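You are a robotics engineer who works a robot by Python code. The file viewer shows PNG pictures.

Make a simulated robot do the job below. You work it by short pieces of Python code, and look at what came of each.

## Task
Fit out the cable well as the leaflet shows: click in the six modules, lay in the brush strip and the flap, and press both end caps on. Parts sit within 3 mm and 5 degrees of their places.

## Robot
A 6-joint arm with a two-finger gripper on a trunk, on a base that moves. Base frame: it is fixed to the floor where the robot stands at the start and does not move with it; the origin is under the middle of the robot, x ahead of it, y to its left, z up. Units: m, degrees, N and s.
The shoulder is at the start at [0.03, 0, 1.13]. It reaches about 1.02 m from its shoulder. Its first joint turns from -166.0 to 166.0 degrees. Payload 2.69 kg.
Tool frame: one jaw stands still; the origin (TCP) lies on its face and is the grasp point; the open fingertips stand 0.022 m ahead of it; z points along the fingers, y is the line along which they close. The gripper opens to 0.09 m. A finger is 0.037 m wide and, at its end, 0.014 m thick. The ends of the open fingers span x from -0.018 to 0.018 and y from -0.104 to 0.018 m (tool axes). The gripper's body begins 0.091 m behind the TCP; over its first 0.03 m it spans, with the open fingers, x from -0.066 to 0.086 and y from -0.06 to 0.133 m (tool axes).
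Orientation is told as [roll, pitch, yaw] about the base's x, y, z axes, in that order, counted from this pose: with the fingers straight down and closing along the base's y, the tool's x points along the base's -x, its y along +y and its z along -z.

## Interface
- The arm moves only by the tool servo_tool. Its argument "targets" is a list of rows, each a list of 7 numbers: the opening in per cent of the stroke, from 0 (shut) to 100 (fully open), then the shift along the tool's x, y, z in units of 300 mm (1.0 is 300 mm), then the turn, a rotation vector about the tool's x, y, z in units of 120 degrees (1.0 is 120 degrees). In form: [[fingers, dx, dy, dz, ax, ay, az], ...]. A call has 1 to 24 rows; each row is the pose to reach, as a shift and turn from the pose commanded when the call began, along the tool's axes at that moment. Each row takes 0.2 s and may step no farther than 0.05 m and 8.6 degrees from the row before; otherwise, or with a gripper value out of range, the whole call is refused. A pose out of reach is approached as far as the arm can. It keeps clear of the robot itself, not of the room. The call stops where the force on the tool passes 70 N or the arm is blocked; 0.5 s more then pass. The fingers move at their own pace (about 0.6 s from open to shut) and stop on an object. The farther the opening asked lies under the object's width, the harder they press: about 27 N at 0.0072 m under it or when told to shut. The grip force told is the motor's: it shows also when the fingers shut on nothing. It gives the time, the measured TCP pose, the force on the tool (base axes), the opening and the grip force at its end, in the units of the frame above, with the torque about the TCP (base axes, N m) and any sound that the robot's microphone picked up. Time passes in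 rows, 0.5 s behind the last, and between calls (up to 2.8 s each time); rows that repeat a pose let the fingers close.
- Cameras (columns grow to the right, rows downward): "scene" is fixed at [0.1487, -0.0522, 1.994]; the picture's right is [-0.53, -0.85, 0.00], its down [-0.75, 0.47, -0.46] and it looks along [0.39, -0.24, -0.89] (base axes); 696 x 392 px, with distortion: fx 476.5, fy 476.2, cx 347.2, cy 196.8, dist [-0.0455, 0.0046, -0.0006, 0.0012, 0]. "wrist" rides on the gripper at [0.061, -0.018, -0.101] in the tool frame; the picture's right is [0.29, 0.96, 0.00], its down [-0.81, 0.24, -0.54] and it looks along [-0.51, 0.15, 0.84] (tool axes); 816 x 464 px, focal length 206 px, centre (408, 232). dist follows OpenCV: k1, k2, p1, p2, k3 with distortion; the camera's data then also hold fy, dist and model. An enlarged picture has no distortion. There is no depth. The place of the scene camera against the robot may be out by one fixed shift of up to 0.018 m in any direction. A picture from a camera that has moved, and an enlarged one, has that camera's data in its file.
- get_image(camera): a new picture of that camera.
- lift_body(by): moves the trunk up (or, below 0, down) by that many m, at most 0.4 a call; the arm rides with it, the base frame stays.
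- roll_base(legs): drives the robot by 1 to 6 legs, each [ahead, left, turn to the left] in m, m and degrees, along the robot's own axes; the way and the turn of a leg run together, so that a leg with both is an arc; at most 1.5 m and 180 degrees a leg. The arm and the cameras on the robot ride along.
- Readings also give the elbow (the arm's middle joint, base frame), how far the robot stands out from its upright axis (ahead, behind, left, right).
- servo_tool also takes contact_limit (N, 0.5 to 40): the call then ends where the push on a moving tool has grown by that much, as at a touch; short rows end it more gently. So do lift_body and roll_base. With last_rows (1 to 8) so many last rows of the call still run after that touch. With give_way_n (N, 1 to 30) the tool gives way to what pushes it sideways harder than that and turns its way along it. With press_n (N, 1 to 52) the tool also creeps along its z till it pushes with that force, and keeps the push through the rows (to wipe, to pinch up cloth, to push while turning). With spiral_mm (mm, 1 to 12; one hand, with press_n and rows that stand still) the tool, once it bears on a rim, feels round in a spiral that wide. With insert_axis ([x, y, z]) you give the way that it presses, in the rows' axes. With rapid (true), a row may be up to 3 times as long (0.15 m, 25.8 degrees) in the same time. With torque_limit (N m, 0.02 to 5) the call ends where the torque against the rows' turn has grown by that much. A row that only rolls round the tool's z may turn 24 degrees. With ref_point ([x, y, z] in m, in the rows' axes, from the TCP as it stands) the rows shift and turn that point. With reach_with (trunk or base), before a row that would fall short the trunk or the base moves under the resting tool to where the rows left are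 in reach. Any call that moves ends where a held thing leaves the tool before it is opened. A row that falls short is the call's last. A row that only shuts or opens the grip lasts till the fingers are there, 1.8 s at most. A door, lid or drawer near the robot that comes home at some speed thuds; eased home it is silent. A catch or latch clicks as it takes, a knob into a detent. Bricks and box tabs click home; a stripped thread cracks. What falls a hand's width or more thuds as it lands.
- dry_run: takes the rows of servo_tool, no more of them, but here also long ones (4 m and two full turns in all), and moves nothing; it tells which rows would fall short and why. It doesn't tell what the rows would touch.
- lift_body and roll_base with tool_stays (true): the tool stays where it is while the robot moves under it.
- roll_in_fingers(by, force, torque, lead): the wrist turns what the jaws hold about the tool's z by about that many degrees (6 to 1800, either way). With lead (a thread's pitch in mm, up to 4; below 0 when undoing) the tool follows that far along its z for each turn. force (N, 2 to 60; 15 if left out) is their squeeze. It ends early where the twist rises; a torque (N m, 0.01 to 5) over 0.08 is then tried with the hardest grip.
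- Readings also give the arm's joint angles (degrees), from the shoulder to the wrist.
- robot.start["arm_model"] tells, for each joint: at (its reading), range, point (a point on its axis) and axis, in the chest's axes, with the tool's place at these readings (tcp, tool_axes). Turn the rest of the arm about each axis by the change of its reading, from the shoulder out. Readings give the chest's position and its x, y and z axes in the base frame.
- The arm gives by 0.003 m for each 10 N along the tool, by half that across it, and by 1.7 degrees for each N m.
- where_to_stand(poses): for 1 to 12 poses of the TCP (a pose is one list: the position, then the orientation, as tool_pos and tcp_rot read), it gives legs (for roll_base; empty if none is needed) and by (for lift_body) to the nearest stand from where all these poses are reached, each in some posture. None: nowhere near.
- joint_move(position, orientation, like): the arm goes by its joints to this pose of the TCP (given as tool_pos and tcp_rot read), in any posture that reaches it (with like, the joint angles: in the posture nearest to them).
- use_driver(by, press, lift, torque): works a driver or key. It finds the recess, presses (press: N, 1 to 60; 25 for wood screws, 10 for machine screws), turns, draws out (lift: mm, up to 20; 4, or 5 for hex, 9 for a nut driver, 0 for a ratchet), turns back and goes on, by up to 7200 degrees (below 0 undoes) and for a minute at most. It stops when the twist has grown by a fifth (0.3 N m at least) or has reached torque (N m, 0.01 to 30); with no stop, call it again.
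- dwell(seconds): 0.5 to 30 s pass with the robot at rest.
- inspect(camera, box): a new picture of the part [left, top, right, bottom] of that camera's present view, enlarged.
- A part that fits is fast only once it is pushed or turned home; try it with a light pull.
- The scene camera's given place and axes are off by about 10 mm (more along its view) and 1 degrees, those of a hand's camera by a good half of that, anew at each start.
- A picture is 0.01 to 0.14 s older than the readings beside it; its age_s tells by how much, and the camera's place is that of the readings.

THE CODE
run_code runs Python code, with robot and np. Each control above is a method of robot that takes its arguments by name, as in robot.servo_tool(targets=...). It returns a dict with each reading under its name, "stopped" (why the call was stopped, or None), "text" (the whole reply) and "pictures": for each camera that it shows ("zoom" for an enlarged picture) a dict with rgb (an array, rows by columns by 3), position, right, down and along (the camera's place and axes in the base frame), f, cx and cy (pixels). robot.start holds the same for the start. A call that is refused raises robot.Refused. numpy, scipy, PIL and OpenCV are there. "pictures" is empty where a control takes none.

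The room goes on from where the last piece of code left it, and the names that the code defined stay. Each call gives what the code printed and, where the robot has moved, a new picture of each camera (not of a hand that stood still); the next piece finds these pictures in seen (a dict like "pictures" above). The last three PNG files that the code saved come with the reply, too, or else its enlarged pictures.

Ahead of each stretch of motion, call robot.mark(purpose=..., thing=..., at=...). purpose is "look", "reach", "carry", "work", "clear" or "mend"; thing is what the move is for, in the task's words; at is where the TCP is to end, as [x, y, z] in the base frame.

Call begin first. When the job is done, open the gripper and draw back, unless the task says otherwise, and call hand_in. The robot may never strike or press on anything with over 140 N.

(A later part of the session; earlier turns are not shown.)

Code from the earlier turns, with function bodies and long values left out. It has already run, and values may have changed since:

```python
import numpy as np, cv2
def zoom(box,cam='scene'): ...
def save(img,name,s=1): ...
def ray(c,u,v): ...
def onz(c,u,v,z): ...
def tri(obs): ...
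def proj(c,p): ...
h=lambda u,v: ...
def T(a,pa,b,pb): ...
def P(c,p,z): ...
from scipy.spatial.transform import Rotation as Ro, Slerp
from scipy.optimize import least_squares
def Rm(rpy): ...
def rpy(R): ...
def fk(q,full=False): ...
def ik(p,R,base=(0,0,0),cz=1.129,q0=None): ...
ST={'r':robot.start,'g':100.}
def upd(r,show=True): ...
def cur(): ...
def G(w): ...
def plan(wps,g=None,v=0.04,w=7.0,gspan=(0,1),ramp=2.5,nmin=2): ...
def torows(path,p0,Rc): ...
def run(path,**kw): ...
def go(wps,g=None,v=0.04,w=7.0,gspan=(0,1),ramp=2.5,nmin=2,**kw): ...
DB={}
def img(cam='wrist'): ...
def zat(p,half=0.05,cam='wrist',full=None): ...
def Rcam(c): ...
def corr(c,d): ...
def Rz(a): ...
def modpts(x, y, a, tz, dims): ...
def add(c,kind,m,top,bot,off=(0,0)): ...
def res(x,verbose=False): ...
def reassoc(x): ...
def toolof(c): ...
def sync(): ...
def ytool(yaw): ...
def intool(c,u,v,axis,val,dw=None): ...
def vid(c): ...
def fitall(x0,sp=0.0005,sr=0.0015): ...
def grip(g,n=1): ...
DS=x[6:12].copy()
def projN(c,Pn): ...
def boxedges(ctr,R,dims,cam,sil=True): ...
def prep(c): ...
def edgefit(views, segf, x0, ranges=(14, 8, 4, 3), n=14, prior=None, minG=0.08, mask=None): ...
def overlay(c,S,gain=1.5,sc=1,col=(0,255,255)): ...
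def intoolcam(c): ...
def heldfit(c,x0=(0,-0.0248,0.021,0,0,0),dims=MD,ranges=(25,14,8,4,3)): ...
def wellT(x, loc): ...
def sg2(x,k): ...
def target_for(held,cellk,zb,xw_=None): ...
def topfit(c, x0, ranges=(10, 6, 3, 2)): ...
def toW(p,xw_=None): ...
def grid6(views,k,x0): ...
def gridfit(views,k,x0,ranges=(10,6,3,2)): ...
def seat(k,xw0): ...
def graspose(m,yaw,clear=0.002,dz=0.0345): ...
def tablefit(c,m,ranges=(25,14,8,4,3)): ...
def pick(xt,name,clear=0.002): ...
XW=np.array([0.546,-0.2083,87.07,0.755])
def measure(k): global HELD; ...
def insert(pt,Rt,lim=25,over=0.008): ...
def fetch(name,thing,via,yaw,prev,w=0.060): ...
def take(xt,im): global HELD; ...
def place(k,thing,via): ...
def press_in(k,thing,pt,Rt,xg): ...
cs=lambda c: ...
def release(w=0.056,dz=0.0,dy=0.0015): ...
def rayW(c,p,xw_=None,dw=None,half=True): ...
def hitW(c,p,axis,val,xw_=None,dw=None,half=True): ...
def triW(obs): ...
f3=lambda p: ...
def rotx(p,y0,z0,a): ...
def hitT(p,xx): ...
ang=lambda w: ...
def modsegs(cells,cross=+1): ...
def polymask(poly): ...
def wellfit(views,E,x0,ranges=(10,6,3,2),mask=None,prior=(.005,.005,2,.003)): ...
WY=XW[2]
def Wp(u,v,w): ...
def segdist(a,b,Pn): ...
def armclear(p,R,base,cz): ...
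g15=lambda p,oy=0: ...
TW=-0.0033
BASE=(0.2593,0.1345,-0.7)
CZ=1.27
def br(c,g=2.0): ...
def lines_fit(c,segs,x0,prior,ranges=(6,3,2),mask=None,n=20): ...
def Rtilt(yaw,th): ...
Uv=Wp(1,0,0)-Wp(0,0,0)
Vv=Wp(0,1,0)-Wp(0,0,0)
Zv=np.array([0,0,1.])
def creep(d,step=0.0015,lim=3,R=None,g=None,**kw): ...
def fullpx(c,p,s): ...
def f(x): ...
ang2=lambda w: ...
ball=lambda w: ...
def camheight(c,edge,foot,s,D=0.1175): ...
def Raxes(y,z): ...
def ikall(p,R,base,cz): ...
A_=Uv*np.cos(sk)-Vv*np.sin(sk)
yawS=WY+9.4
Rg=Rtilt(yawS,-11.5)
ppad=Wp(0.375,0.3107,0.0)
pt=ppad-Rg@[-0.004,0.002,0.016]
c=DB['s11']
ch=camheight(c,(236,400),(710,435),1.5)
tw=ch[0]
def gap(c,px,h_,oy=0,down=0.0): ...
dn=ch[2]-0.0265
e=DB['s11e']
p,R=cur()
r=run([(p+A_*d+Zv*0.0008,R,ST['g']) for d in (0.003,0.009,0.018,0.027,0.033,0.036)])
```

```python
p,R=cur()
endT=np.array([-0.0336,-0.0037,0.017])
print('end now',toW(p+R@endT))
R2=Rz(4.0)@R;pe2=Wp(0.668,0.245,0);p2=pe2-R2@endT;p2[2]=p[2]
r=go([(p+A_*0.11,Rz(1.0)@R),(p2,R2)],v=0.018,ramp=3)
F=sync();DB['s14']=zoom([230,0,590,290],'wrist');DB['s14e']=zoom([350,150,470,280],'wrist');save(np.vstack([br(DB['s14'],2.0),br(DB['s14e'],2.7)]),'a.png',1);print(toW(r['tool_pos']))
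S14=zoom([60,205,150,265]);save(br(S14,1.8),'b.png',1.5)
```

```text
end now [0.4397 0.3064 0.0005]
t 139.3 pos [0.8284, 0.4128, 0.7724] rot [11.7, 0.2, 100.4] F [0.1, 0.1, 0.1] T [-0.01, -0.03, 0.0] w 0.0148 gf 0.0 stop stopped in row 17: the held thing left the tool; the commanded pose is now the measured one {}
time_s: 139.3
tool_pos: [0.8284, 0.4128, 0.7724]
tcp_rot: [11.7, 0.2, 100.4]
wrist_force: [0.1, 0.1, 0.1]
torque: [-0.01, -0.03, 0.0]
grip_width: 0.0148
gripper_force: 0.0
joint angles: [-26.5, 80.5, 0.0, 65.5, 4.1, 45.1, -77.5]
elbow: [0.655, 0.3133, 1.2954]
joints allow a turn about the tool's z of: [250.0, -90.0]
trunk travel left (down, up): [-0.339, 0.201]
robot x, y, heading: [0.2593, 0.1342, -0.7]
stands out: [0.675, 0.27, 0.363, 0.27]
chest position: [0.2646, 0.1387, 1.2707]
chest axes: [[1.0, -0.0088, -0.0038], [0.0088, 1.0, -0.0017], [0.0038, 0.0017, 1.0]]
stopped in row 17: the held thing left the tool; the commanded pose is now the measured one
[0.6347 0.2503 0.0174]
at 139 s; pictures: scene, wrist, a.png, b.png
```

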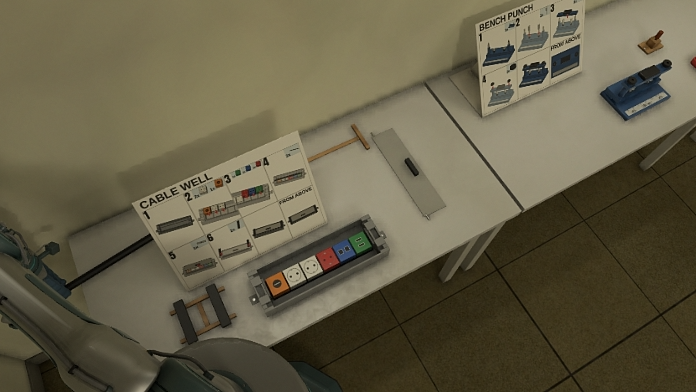

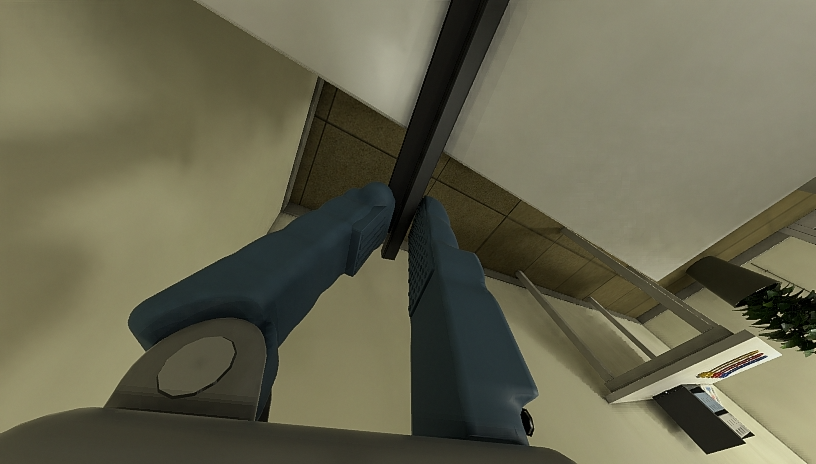

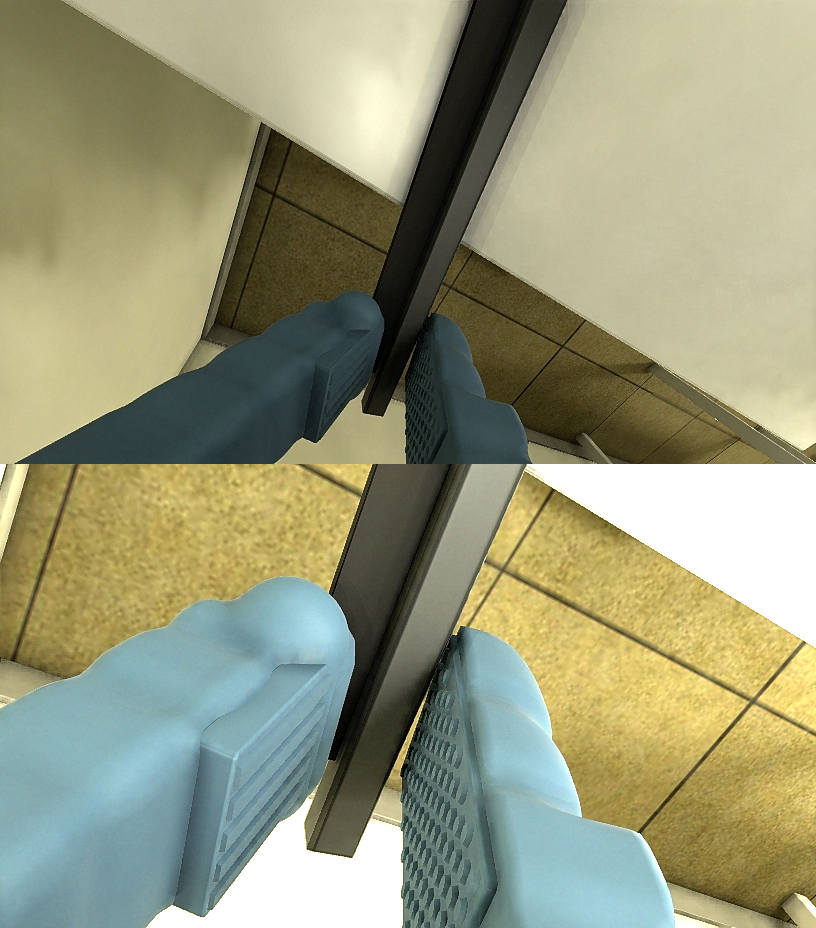

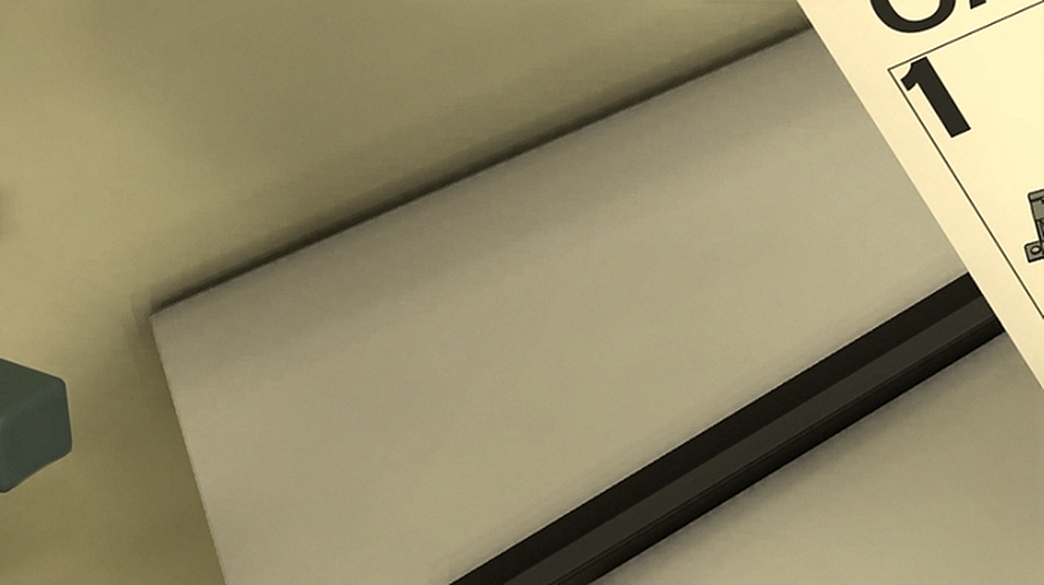

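```python
c=DB['s14'];e=DB['s14e'];tw=-0.0062
f1=hitW(c,(567,0),2,tw+.0085,half=False);f2=hitW(e,(353,857-464),2,tw+.0085,half=False);b2=hitW(e,(306,851-464),2,tw+.0085,half=False)
br1=hitW(c,(473,0),2,tw+.0043,half=False);br2=hitW(e,(372,0),2,tw+.0043,half=False)
print(f1,f2,b2,br1,br2,'skew',np.degrees(np.arctan2(f1[1]-f2[1],f2[0]-f1[0])))
print('table edge',hitW(c,(62,0),2,tw,half=False),hitW(c,(400,203),2,tw,half=False),hitW(c,(790,438),2,tw,half=False))
print('scene',hitW(S14,g15((450,584)),2,TW+.004,dw=DS,half=False),hitW(S14,g15((968,272)),2,TW+.004,dw=DS,half=False))
```

```text
[0.5278 0.265  0.0023] [0.6689 0.2433 0.0023] [0.6707 0.2532 0.0023] [ 0.5396  0.2852 -0.0019] [ 0.5996  0.2759 -0.0019] skew 8.715532481142038
table edge [ 0.5896  0.365  -0.0062] [ 0.5886  0.278  -0.0062] [ 0.5848 -0.0867 -0.0062]
scene [0.5351 0.2885 0.0007] [0.3774 0.3118 0.0007]
at 139 s; pictures: none, as the robot has not moved
```

```python
sk=np.radians(8.7);A_=Uv*np.cos(sk)-Vv*np.sin(sk);N_=Vv*np.cos(sk)+Uv*np.sin(sk)
Re=Raxes(-N_,-A_)
send=Wp(0.6689,0.2433,tw+0.004)          # front face of the spine at its end, mid height
pge=send-Re@[-0.004,0.0005,-0.028];pre=pge+A_*0.07
print(toW(pge),rpy(Re))
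for base,cz in [((0.19,0.34,-.7),1.05),((0.19,0.40,-.7),1.07),((0.19,0.40,-.7),1.12),((0.19,0.46,-.7),1.15)]:
    print(base,cz,[ik(p_,R_,base,cz,[-25,85,0,55,-75,100,j7]) for p_,R_,j7 in [(pre,Re,-30),(pge,Re,-30),(pge+A_*0.07-N_*0.04,Raxes(N_,-A_),150)]])
```

```text
solution.py:74: UserWarning: Gimbal lock detected. Setting third angle to zero since it is not possible to uniquely determine all angles.
[0.6413 0.248  0.0018] [-95.77  90.     0.  ]
(0.19, 0.34, -0.7) 1.05 [(array([-34.5,  91.5,   0. ,  44.7, -68.9, 108.9, -40.2]), 0.0), (array([-29.1,  86.7,   0. ,  56.7, -71.4, 103.2, -34.4]), 0.0), (array([-36.1,  86. ,   0. ,  58.5, -65.1, 106.6, 148.2]), 0.0)]
(0.19, 0.4, -0.7) 1.07 [(array([-30.1,  89.5,   0. ,  54. , -70.5, 103.7, -34.1]), 0.0), (array([-24.4,  86.4,   0. ,  62.2, -74.5,  99.1, -30.1]), 0.0), (array([-31.6,  85.2,   0. ,  65.7, -67.7, 101.8, 153.3]), 0.0)]
(0.19, 0.4, -0.7) 1.12 [(array([-30.1,  97.9,   0. ,  43.5, -71. , 104.4, -36.1]), 0.0), (array([-24.4,  94.1,   0. ,  53.5, -74.7,  99.4, -31.1]), 0.0), (array([-31.6,  92.7,   0. ,  57.4, -67.8, 102.1, 152.5]), 0.0)]
(0.19, 0.46, -0.7) 1.15 [(array([-25.4,  99. ,   0. ,  47.7, -73.9, 100.2, -31.9]), 0.0), (array([-19.2,  96.5,   0. ,  54.6, -78.7,  96. , -28.3]), 0.0), (array([-26.7,  94.5,   0. ,  60.5, -71.5,  98.3, 156.3]), 0.0)]
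at 139 s; pictures: none, as the robot has not moved
```

```python
import warnings;warnings.filterwarnings('ignore')
p,R=cur()
robot.mark(purpose='mend',thing='brush strip',at=list(pge))
r=run([(p+Zv*0.005,R,G(0.0148)),(p+Zv*0.014,R,G(0.0148)),(p+Zv*0.028+A_*0.005,R,G(0.026)),(p+Zv*0.04+A_*0.012,R,G(0.036))])
r=upd(robot.roll_base(legs=[[-0.086,0.274,0]]));print(r['robot x, y, heading'])
r=upd(robot.lift_body(by=-0.2));print(r['chest position'],r['joint angles'])
p,R=cur();BASE=tuple(r['robot x, y, heading']);CZ=r['chest position'][2]
# swing about the wrist
w0_=p-R[:,2]*0.238;w1_=pre-Re[:,2]*0.238;sl=Slerp([0,1],Ro.from_matrix([R,Re]));wps=[]
for t in (0.25,0.5,0.75,1):
    Rt_=sl(t).as_matrix();wps.append((w0_+(w1_-w0_)*t+Rt_[:,2]*0.238,Rt_))
print([toW(a) for a,b in wps])
path=plan(wps);print(len(path));print(robot.dry_run(targets=torows(path,p,R))['text'])
```

```text
t 140.1 pos [0.828, 0.4132, 0.7726] rot [11.7, 0.2, 100.4] F [0.3, -0.2, 1.0] T [0.0, 0.02, 0.0] w 0.0148 gf 0.0 stop stopped in row 2: the held thing left the tool; the commanded pose is now the measured one {}
time_s: 140.1
tool_pos: [0.828, 0.4132, 0.7726]
tcp_rot: [11.7, 0.2, 100.4]
wrist_force: [0.3, -0.2, 1.0]
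torque: [0.0, 0.02, 0.0]
grip_width: 0.0148
gripper_force: 0.0
joint angles: [-26.6, 80.5, 0.0, 65.6, 4.2, 45.0, -77.5]
elbow: [0.655, 0.3133, 1.2954]
joints allow a turn about the tool's z of: [250.0, -90.0]
trunk travel left (down, up): [-0.339, 0.201]
robot x, y, heading: [0.2593, 0.1342, -0.7]
stands out: [0.674, 0.27, 0.363, 0.27]
chest position: [0.2648, 0.1388, 1.2707]
chest axes: [[1.0, -0.0088, -0.0039], [0.0088, 1.0, -0.0018], [0.0039, 0.0018, 1.0]]
stopped in row 2: the held thing left the tool; the commanded pose is now the measured one
t 142.5 pos [0.7437, 0.6843, 0.7745] rot [11.7, 0.2, 100.4] F [-0.6, -0.2, -0.2] T [0.02, 0.01, 0.02] w 0.0148 gf 0.0 stop None {}
[0.1739, 0.408, -0.5]
t 145.1 pos [0.7433, 0.6836, 0.5725] rot [11.7, 0.2, 100.4] F [0.4, -0.6, -0.4] T [0.0, 0.01, -0.01] w 0.0148 gf 0.1 stop None {}
[0.1794, 0.4077, 1.0675] [-26.6, 80.1, 0.0, 65.9, 4.1, 45.2, -77.5]
[array([ 0.8229,  0.1795, -0.1776]), array([ 0.7585,  0.2056, -0.1395]), array([ 0.7186,  0.2259, -0.0759]), array([0.7105, 0.2374, 0.0018])]
16
every row is in reach
at 145 s; pictures: scene, wrist
```

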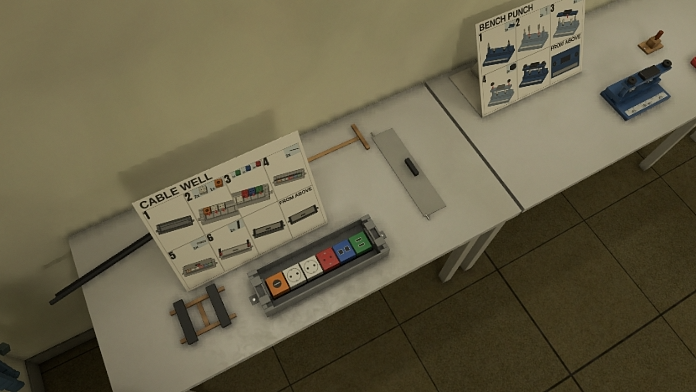

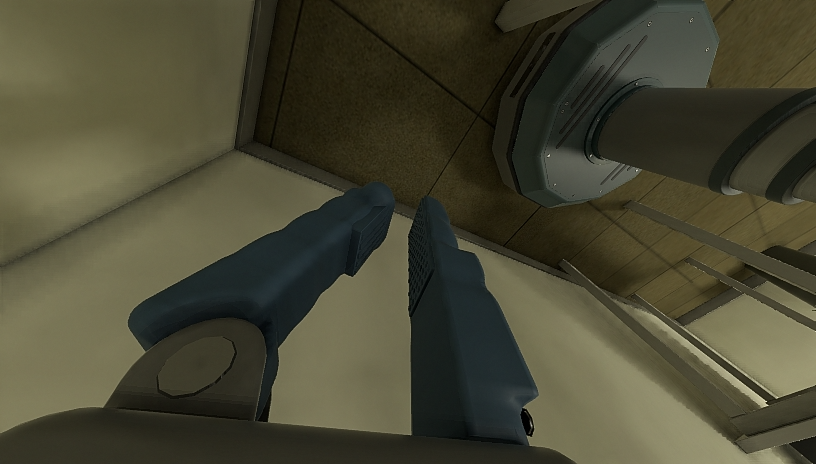

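```python
S15=zoom([40,225,160,315]);save(br(S15,2.0),'a.png',2)
S15e=zoom([40,275,90,312]);save(br(S15e,2.6),'b.png',1.5)
```

```text
at 145 s; pictures: a.png, b.png
```

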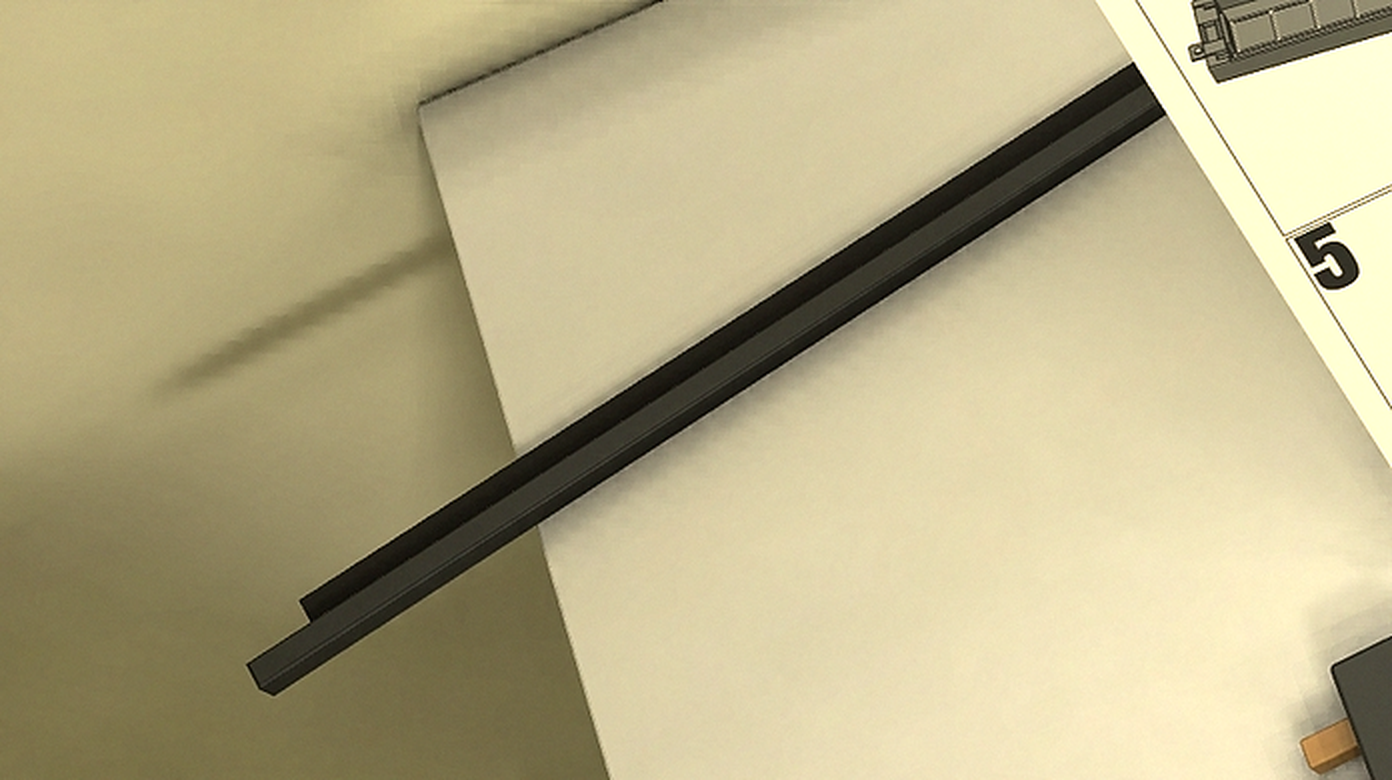

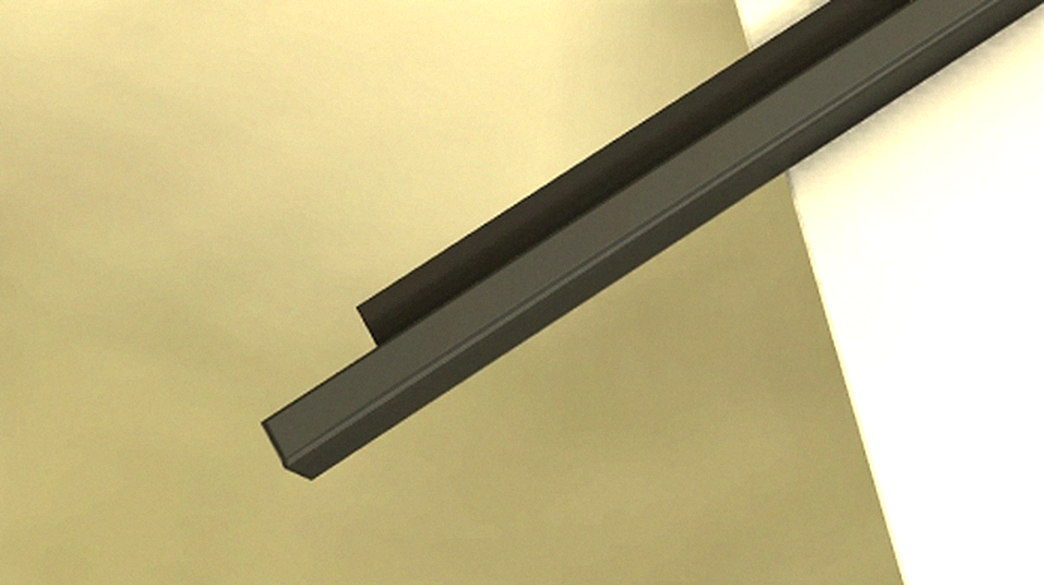

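```python
e1=hitW(S15,(274,695),2,TW,dw=DS);e2=hitW(S15,(1167,113),2,TW,dw=DS);print(e1,e2,'corner',hitW(S15,(418,105),2,TW,dw=DS))
sk=np.arctan2(e2[1]-e1[1],e1[0]-e2[0]);print(np.degrees(sk))
A_=Uv*np.cos(sk)-Vv*np.sin(sk);N_=Vv*np.cos(sk)+Uv*np.sin(sk);Re=Raxes(-N_,-A_)
send=Wp(e1[0]-0.001,e1[1]-0.004,tw+0.004)
pge=send-Re@[-0.004,0.0005,-0.028];pre=pge+A_*0.078
p,R=cur();w0_=p-R[:,2]*0.238;w1_=pre-Re[:,2]*0.238;sl=Slerp([0,1],Ro.from_matrix([R,Re]));wps=[]
for t in (0.25,0.5,0.75,1):
    Rt_=sl(t).as_matrix();wps.append((w0_+(w1_-w0_)*t+Rt_[:,2]*0.238,Rt_))
print([toW(a) for a,b in wps],toW(pge))
r=go(wps,g=G(0.034),gspan=(0.1,0.6));print(r['joint angles'])
F=sync();DB['s16']=zoom([300,150,500,400],'wrist');save(br(DB['s16'],2.0),'a.png',2);print(toW(cur()[0]))
```

```text
[ 0.6763  0.2383 -0.0033] [ 0.3746  0.295  -0.0033] corner [ 0.5913  0.4148 -0.0033]
10.648889020171268
[array([ 0.8263,  0.1763, -0.1778]), array([ 0.7653,  0.1996, -0.1398]), array([ 0.7289,  0.2171, -0.0761]), array([0.7245, 0.2255, 0.0018])] [0.6479 0.24   0.0018]
t 148.7 pos [0.8082, 0.5038, 0.7576] rot [-161.5, 89.8, -63.6] F [0.1, 0.3, 0.3] T [0.02, 0.0, 0.05] w 0.0346 gf 0.1 stop None {}
[-30.8, 88.4, 0.0, 55.9, -71.4, 103.0, -33.3]
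[0.7247 0.226  0.0005]
at 149 s; pictures: scene, wrist, a.png
```

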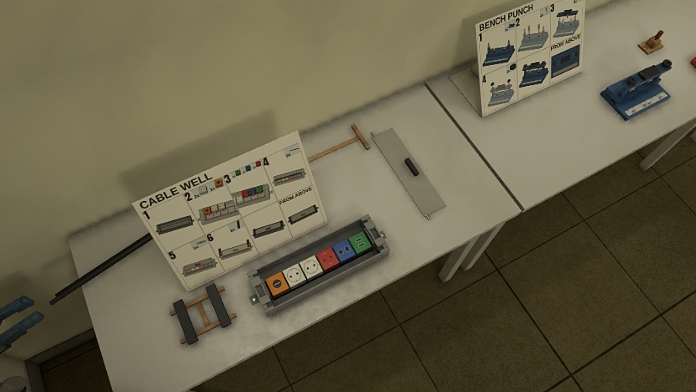

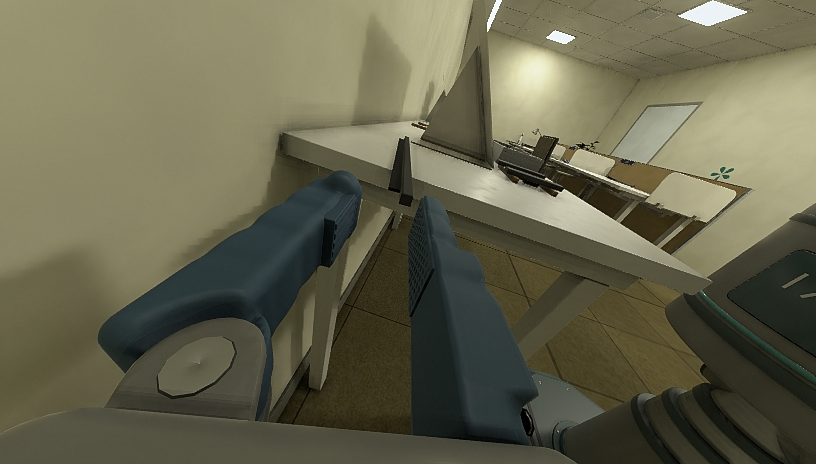

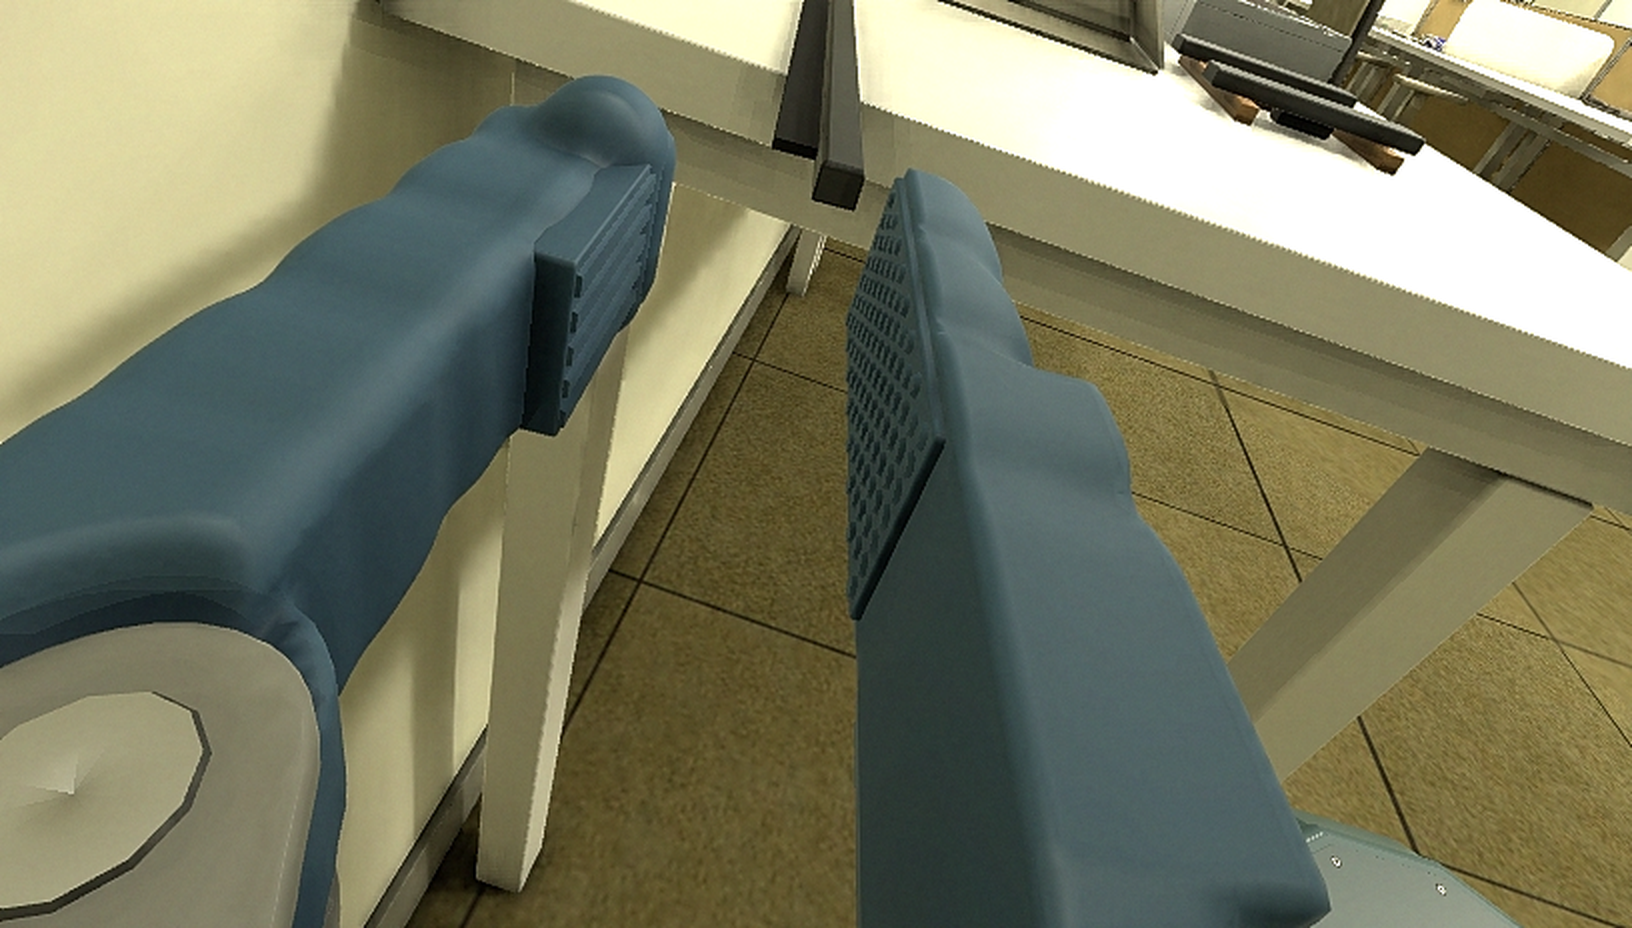

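```python
S17=zoom([0,280,75,345]);p,R=cur()
S=[(p+R@[0.018,a,0.022],p+R@[0.018,a,-0.03]) for a in (0,-0.0346,0.018,-0.0486)]+[(p+R@[0.018,0.02,b],p+R@[0.018,-0.06,b]) for b in (0.022,0.0)]
save(overlay(cs(S17),S,2.4,2),'a.png')
DB['s17']=zoom([370,125,440,215],'wrist');save(br(DB['s17'],2.0),'b.png',2)
```

```text
at 149 s; pictures: a.png, b.png
```

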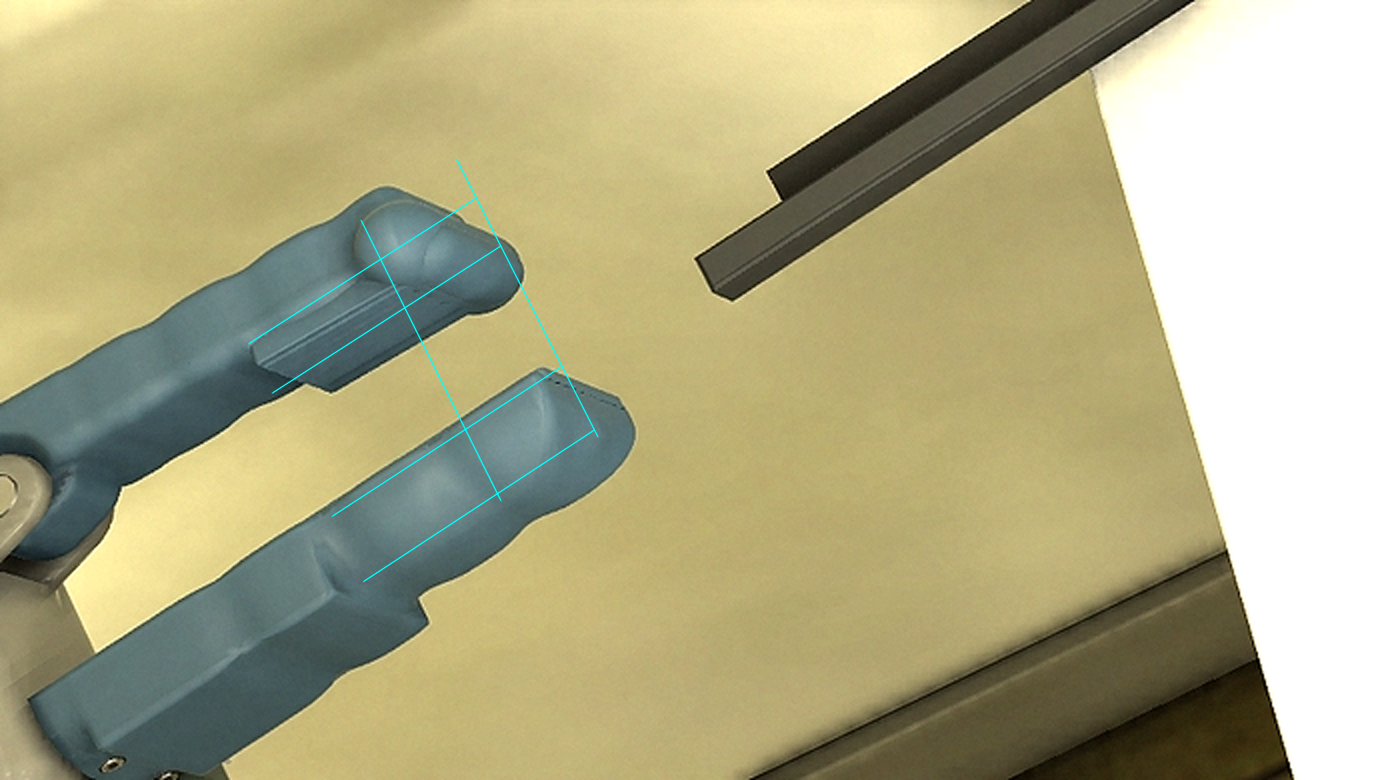

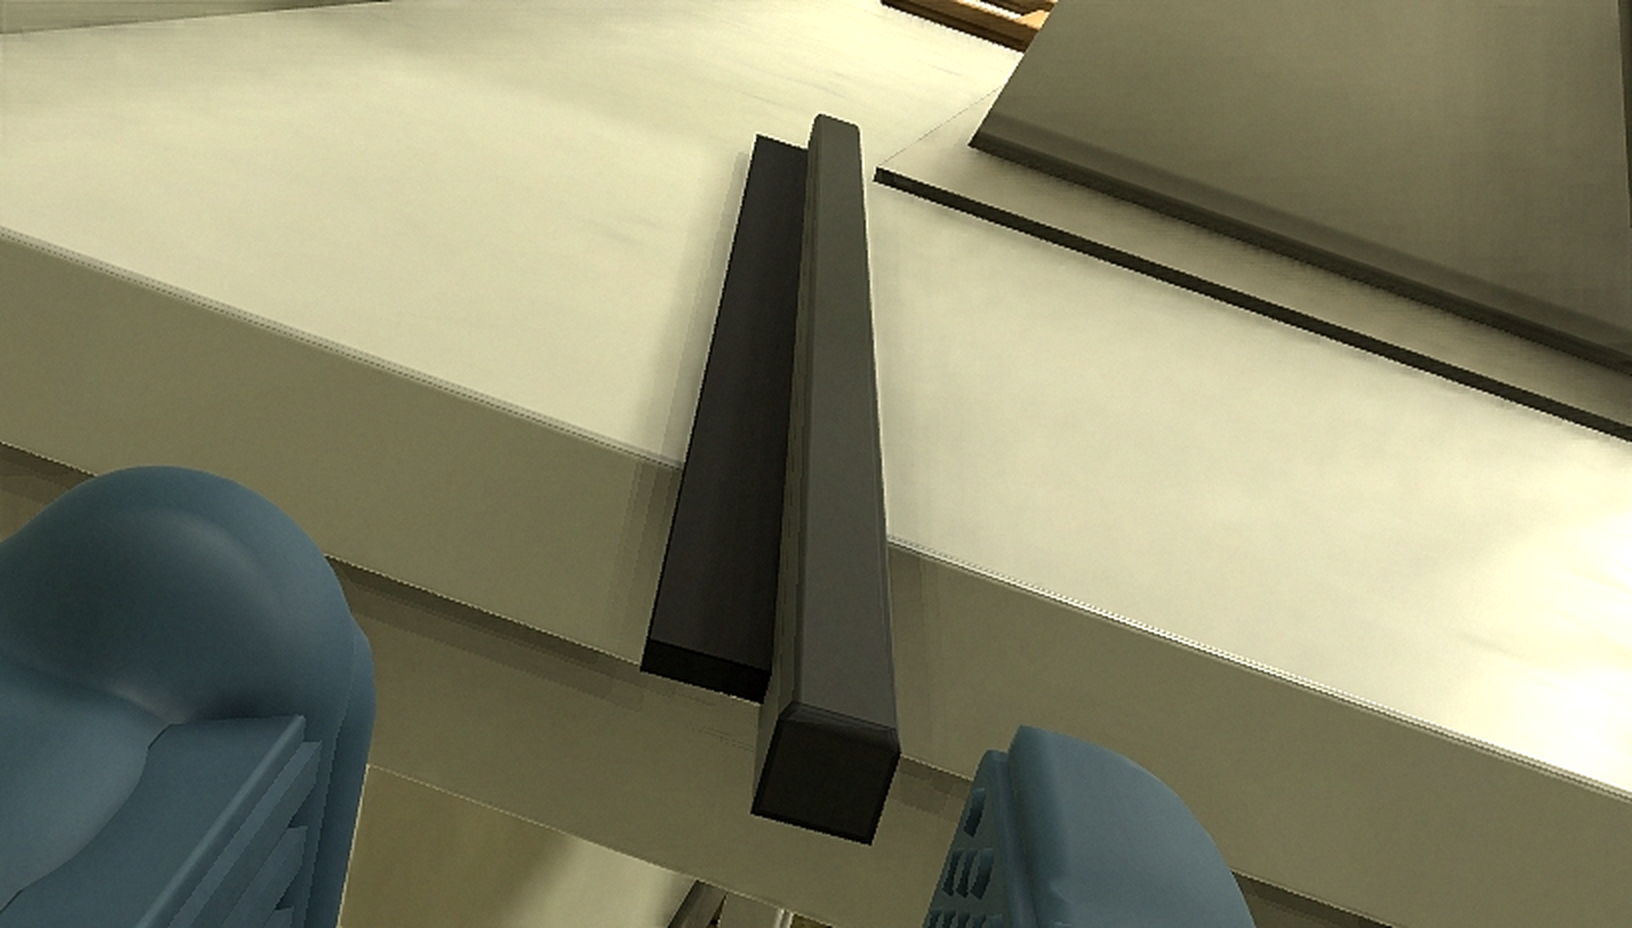

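```python
c=DB['s17'];cT=intoolcam(c)
# strip frame while upside down: a along (from the near end), b toward the pad (0 = spine's outer face), h up from the table
obs=[((0,0,0),(871,843)),((0,-1,0),(752,812)),((0,0,'c'),(900,752)),((0,-1,'c'),(779,716)),((1,0,'c'),(861,132)),((1,-1,'c'),(812,122))]
def mp(x,k):
    Wd,H=x[6],x[7];return np.array([(H-0.0012 if k[2]=='c' else 0),k[1]*Wd,k[0]*0.335])
def f(x):
    Rr=Ro.from_rotvec(np.radians(x[3:6])).as_matrix();out=[]
    for k,px in obs: out+=list((proj(cT,x[:3]+Rr@mp(x,k))-h(*px))/1.0)
    for q,px in [((x[8],-x[9],0.0188),(641,668)),((x[8]+x[10],-x[9],0.0188),(647,637)),((x[8]+x[10],-x[9],0.335-0.0188),(757,135))]: out+=list((proj(cT,x[:3]+Rr@np.array(q))-h(*px))/1.0)
    out+=[(x[9]-0.0212)/0.0002,(x[6]-0.0098)/0.0002]
    return out
s=least_squares(f,[-0.008,0,0.05,0,0,0,0.0098,0.0098,0.0014,0.0212,0.003]);print(s.x,s.cost,np.sqrt(np.diag(np.linalg.inv(s.jac.T@s.jac))))
p,R=cur();print('expected',R.T@(send-Zv*0.004-p))
ES=s.x.copy()
```

```text
[-0.0088  0.0019  0.0548  0.1    -0.0538 -0.2596  0.0099  0.0095  0.0021
  0.0211  0.0028] 3.463652098006239 [0.0008 0.0002 0.0019 0.0493 0.0949 0.7071 0.0001 0.0002 0.0003 0.0002
 0.0002]
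expected [-0.0069  0.0011  0.0501]
at 149 s; pictures: none, as the robot has not moved
```

```python
p,R=cur()
r=go([(p+R@[0,0.002,0.02],R),(p+R@[0,0.002,0.083],R)],v=0.016,ramp=2,g=G(0.030),gspan=(0.5,1))
assert not r['stopped']
p,R=cur();r=run([(p+R@[0,-0.0008,0],R,G(0.026)),(p+R@[0,-0.0014,0],R,G(0.022)),(p+R@[0,-0.0016,0],R,G(0.0185)),(p+R@[0,-0.0016,0],R,G(0.012)),(p+R@[0,-0.0016,0],R,G(0.012))])
F=sync();DB['s18']=zoom([300,120,500,370],'wrist');save(br(DB['s18'],2.0),'a.png',1.5);print(toW(cur()[0]))
save(br(zoom([20,255,110,330]),2.2),'b.png',1.5)
```

```text
t 150.6 pos [0.8185, 0.4207, 0.7572] rot [-81.4, 89.7, 16.3] F [-0.4, -0.1, -0.1] T [0.03, 0.01, -0.03] w 0.0309 gf 0.1 stop None {}
t 152.2 pos [0.8202, 0.421, 0.7578] rot [-170.3, 89.9, -72.4] F [0.7, 0.7, -0.6] T [-0.03, 0.05, 0.0] w 0.0198 gf 24.3 stop None {}
[0.6408 0.2399 0.0014]
at 152 s; pictures: scene, wrist, a.png, b.png
```

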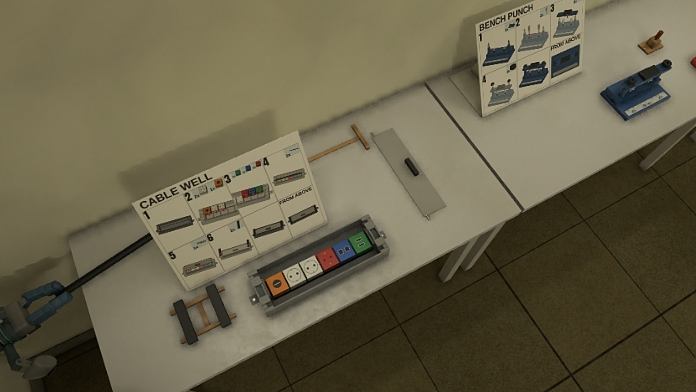

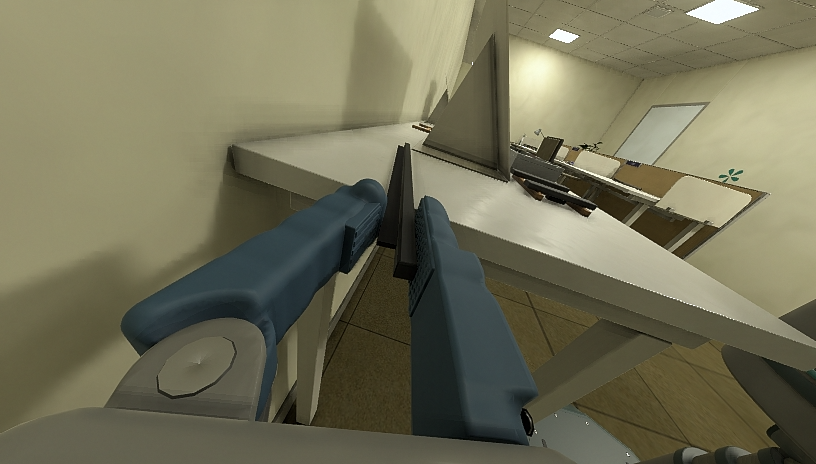

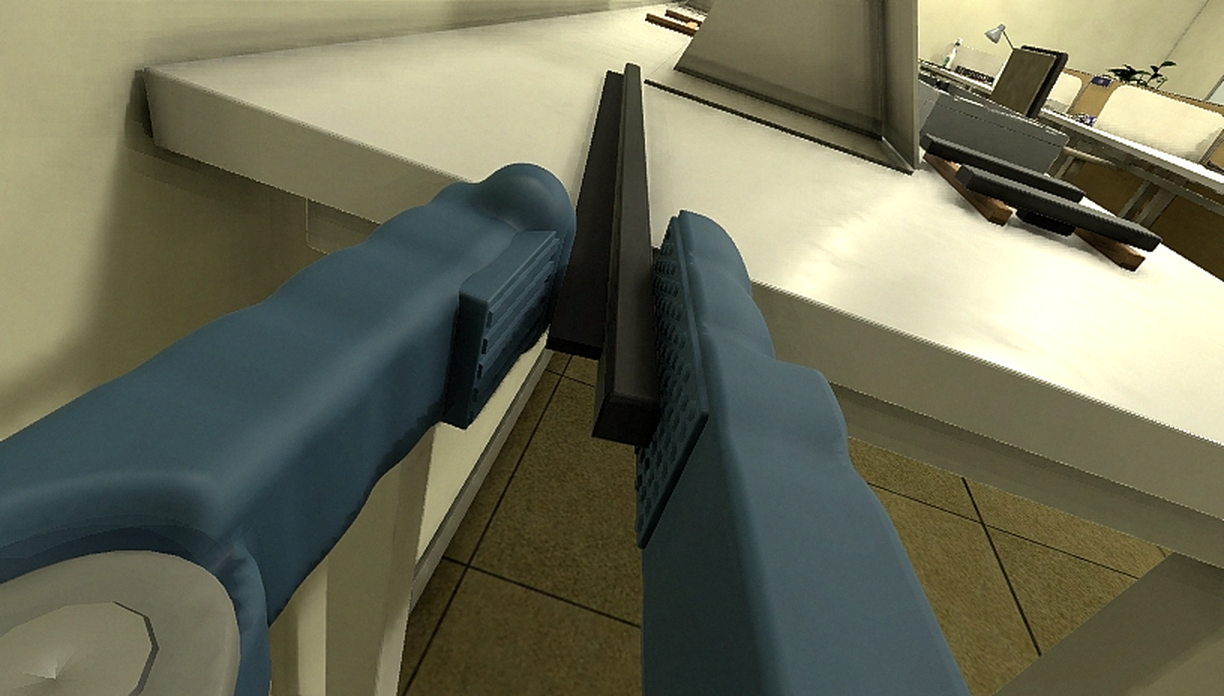

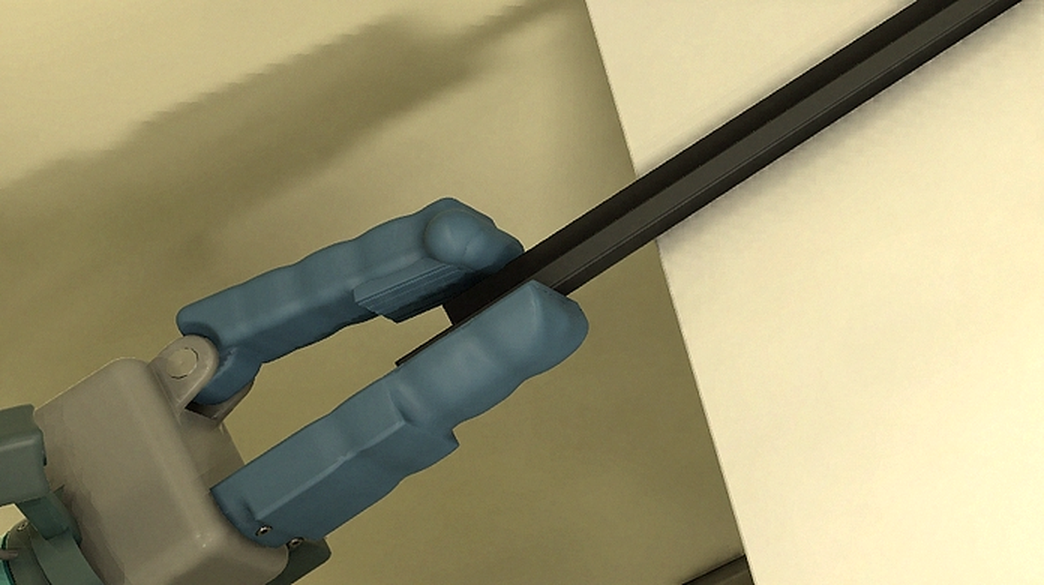

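```python
p,R=cur();PF0=p.copy();RF0=R.copy()
robot.mark(purpose='mend',thing='brush strip',at=list(p+A_*0.01))
rows=[(p+Zv*0.005,R),(p+Zv*0.014+A_*0.004,R),(p+Zv*0.022+A_*0.008,R)]
r=run([(a,b,ST['g']) for a,b in rows]+[(p+Zv*0.024+A_*0.010,R,ST['g'])])
assert not r['stopped']
sync();DB['s19']=zoom([300,120,500,370],'wrist')
angs=np.cumsum([5,11,17,21,21,21,21,21,17,13,8,4]);print(angs)
r=upd(robot.servo_tool(targets=[[ST['g'],0,0,0,0,0,a/120] for a in angs]));print(r['joint angles'])
sync();DB['s20']=zoom([300,120,500,370],'wrist');save(np.hstack([br(DB['s19'],2.0),br(DB['s20'],2.0)]),'a.png');print(toW(cur()[0]))
S20=zoom([30,225,160,325]);save(br(S20,2.2),'b.png',2)
```

```text
t 153.3 pos [0.8179, 0.4312, 0.7809] rot [-48.7, 89.9, 49.1] F [-0.1, 0.0, 0.4] T [0.07, -0.01, 0.02] w 0.0198 gf 25.1 stop None {}
[  5  16  33  54  75  96 117 138 155 168 176 180]
t 156.2 pos [0.8178, 0.4317, 0.7812] rot [-147.4, -89.9, 65.1] F [-0.2, 0.4, -0.6] T [0.05, -0.02, 0.01] w 0.0198 gf 25.2 stop None {}
[-24.7, 82.2, 0.0, 66.8, -75.6, 98.5, 150.3]
[0.6527 0.2389 0.0264]
at 156 s; pictures: scene, wrist, a.png, b.png
```

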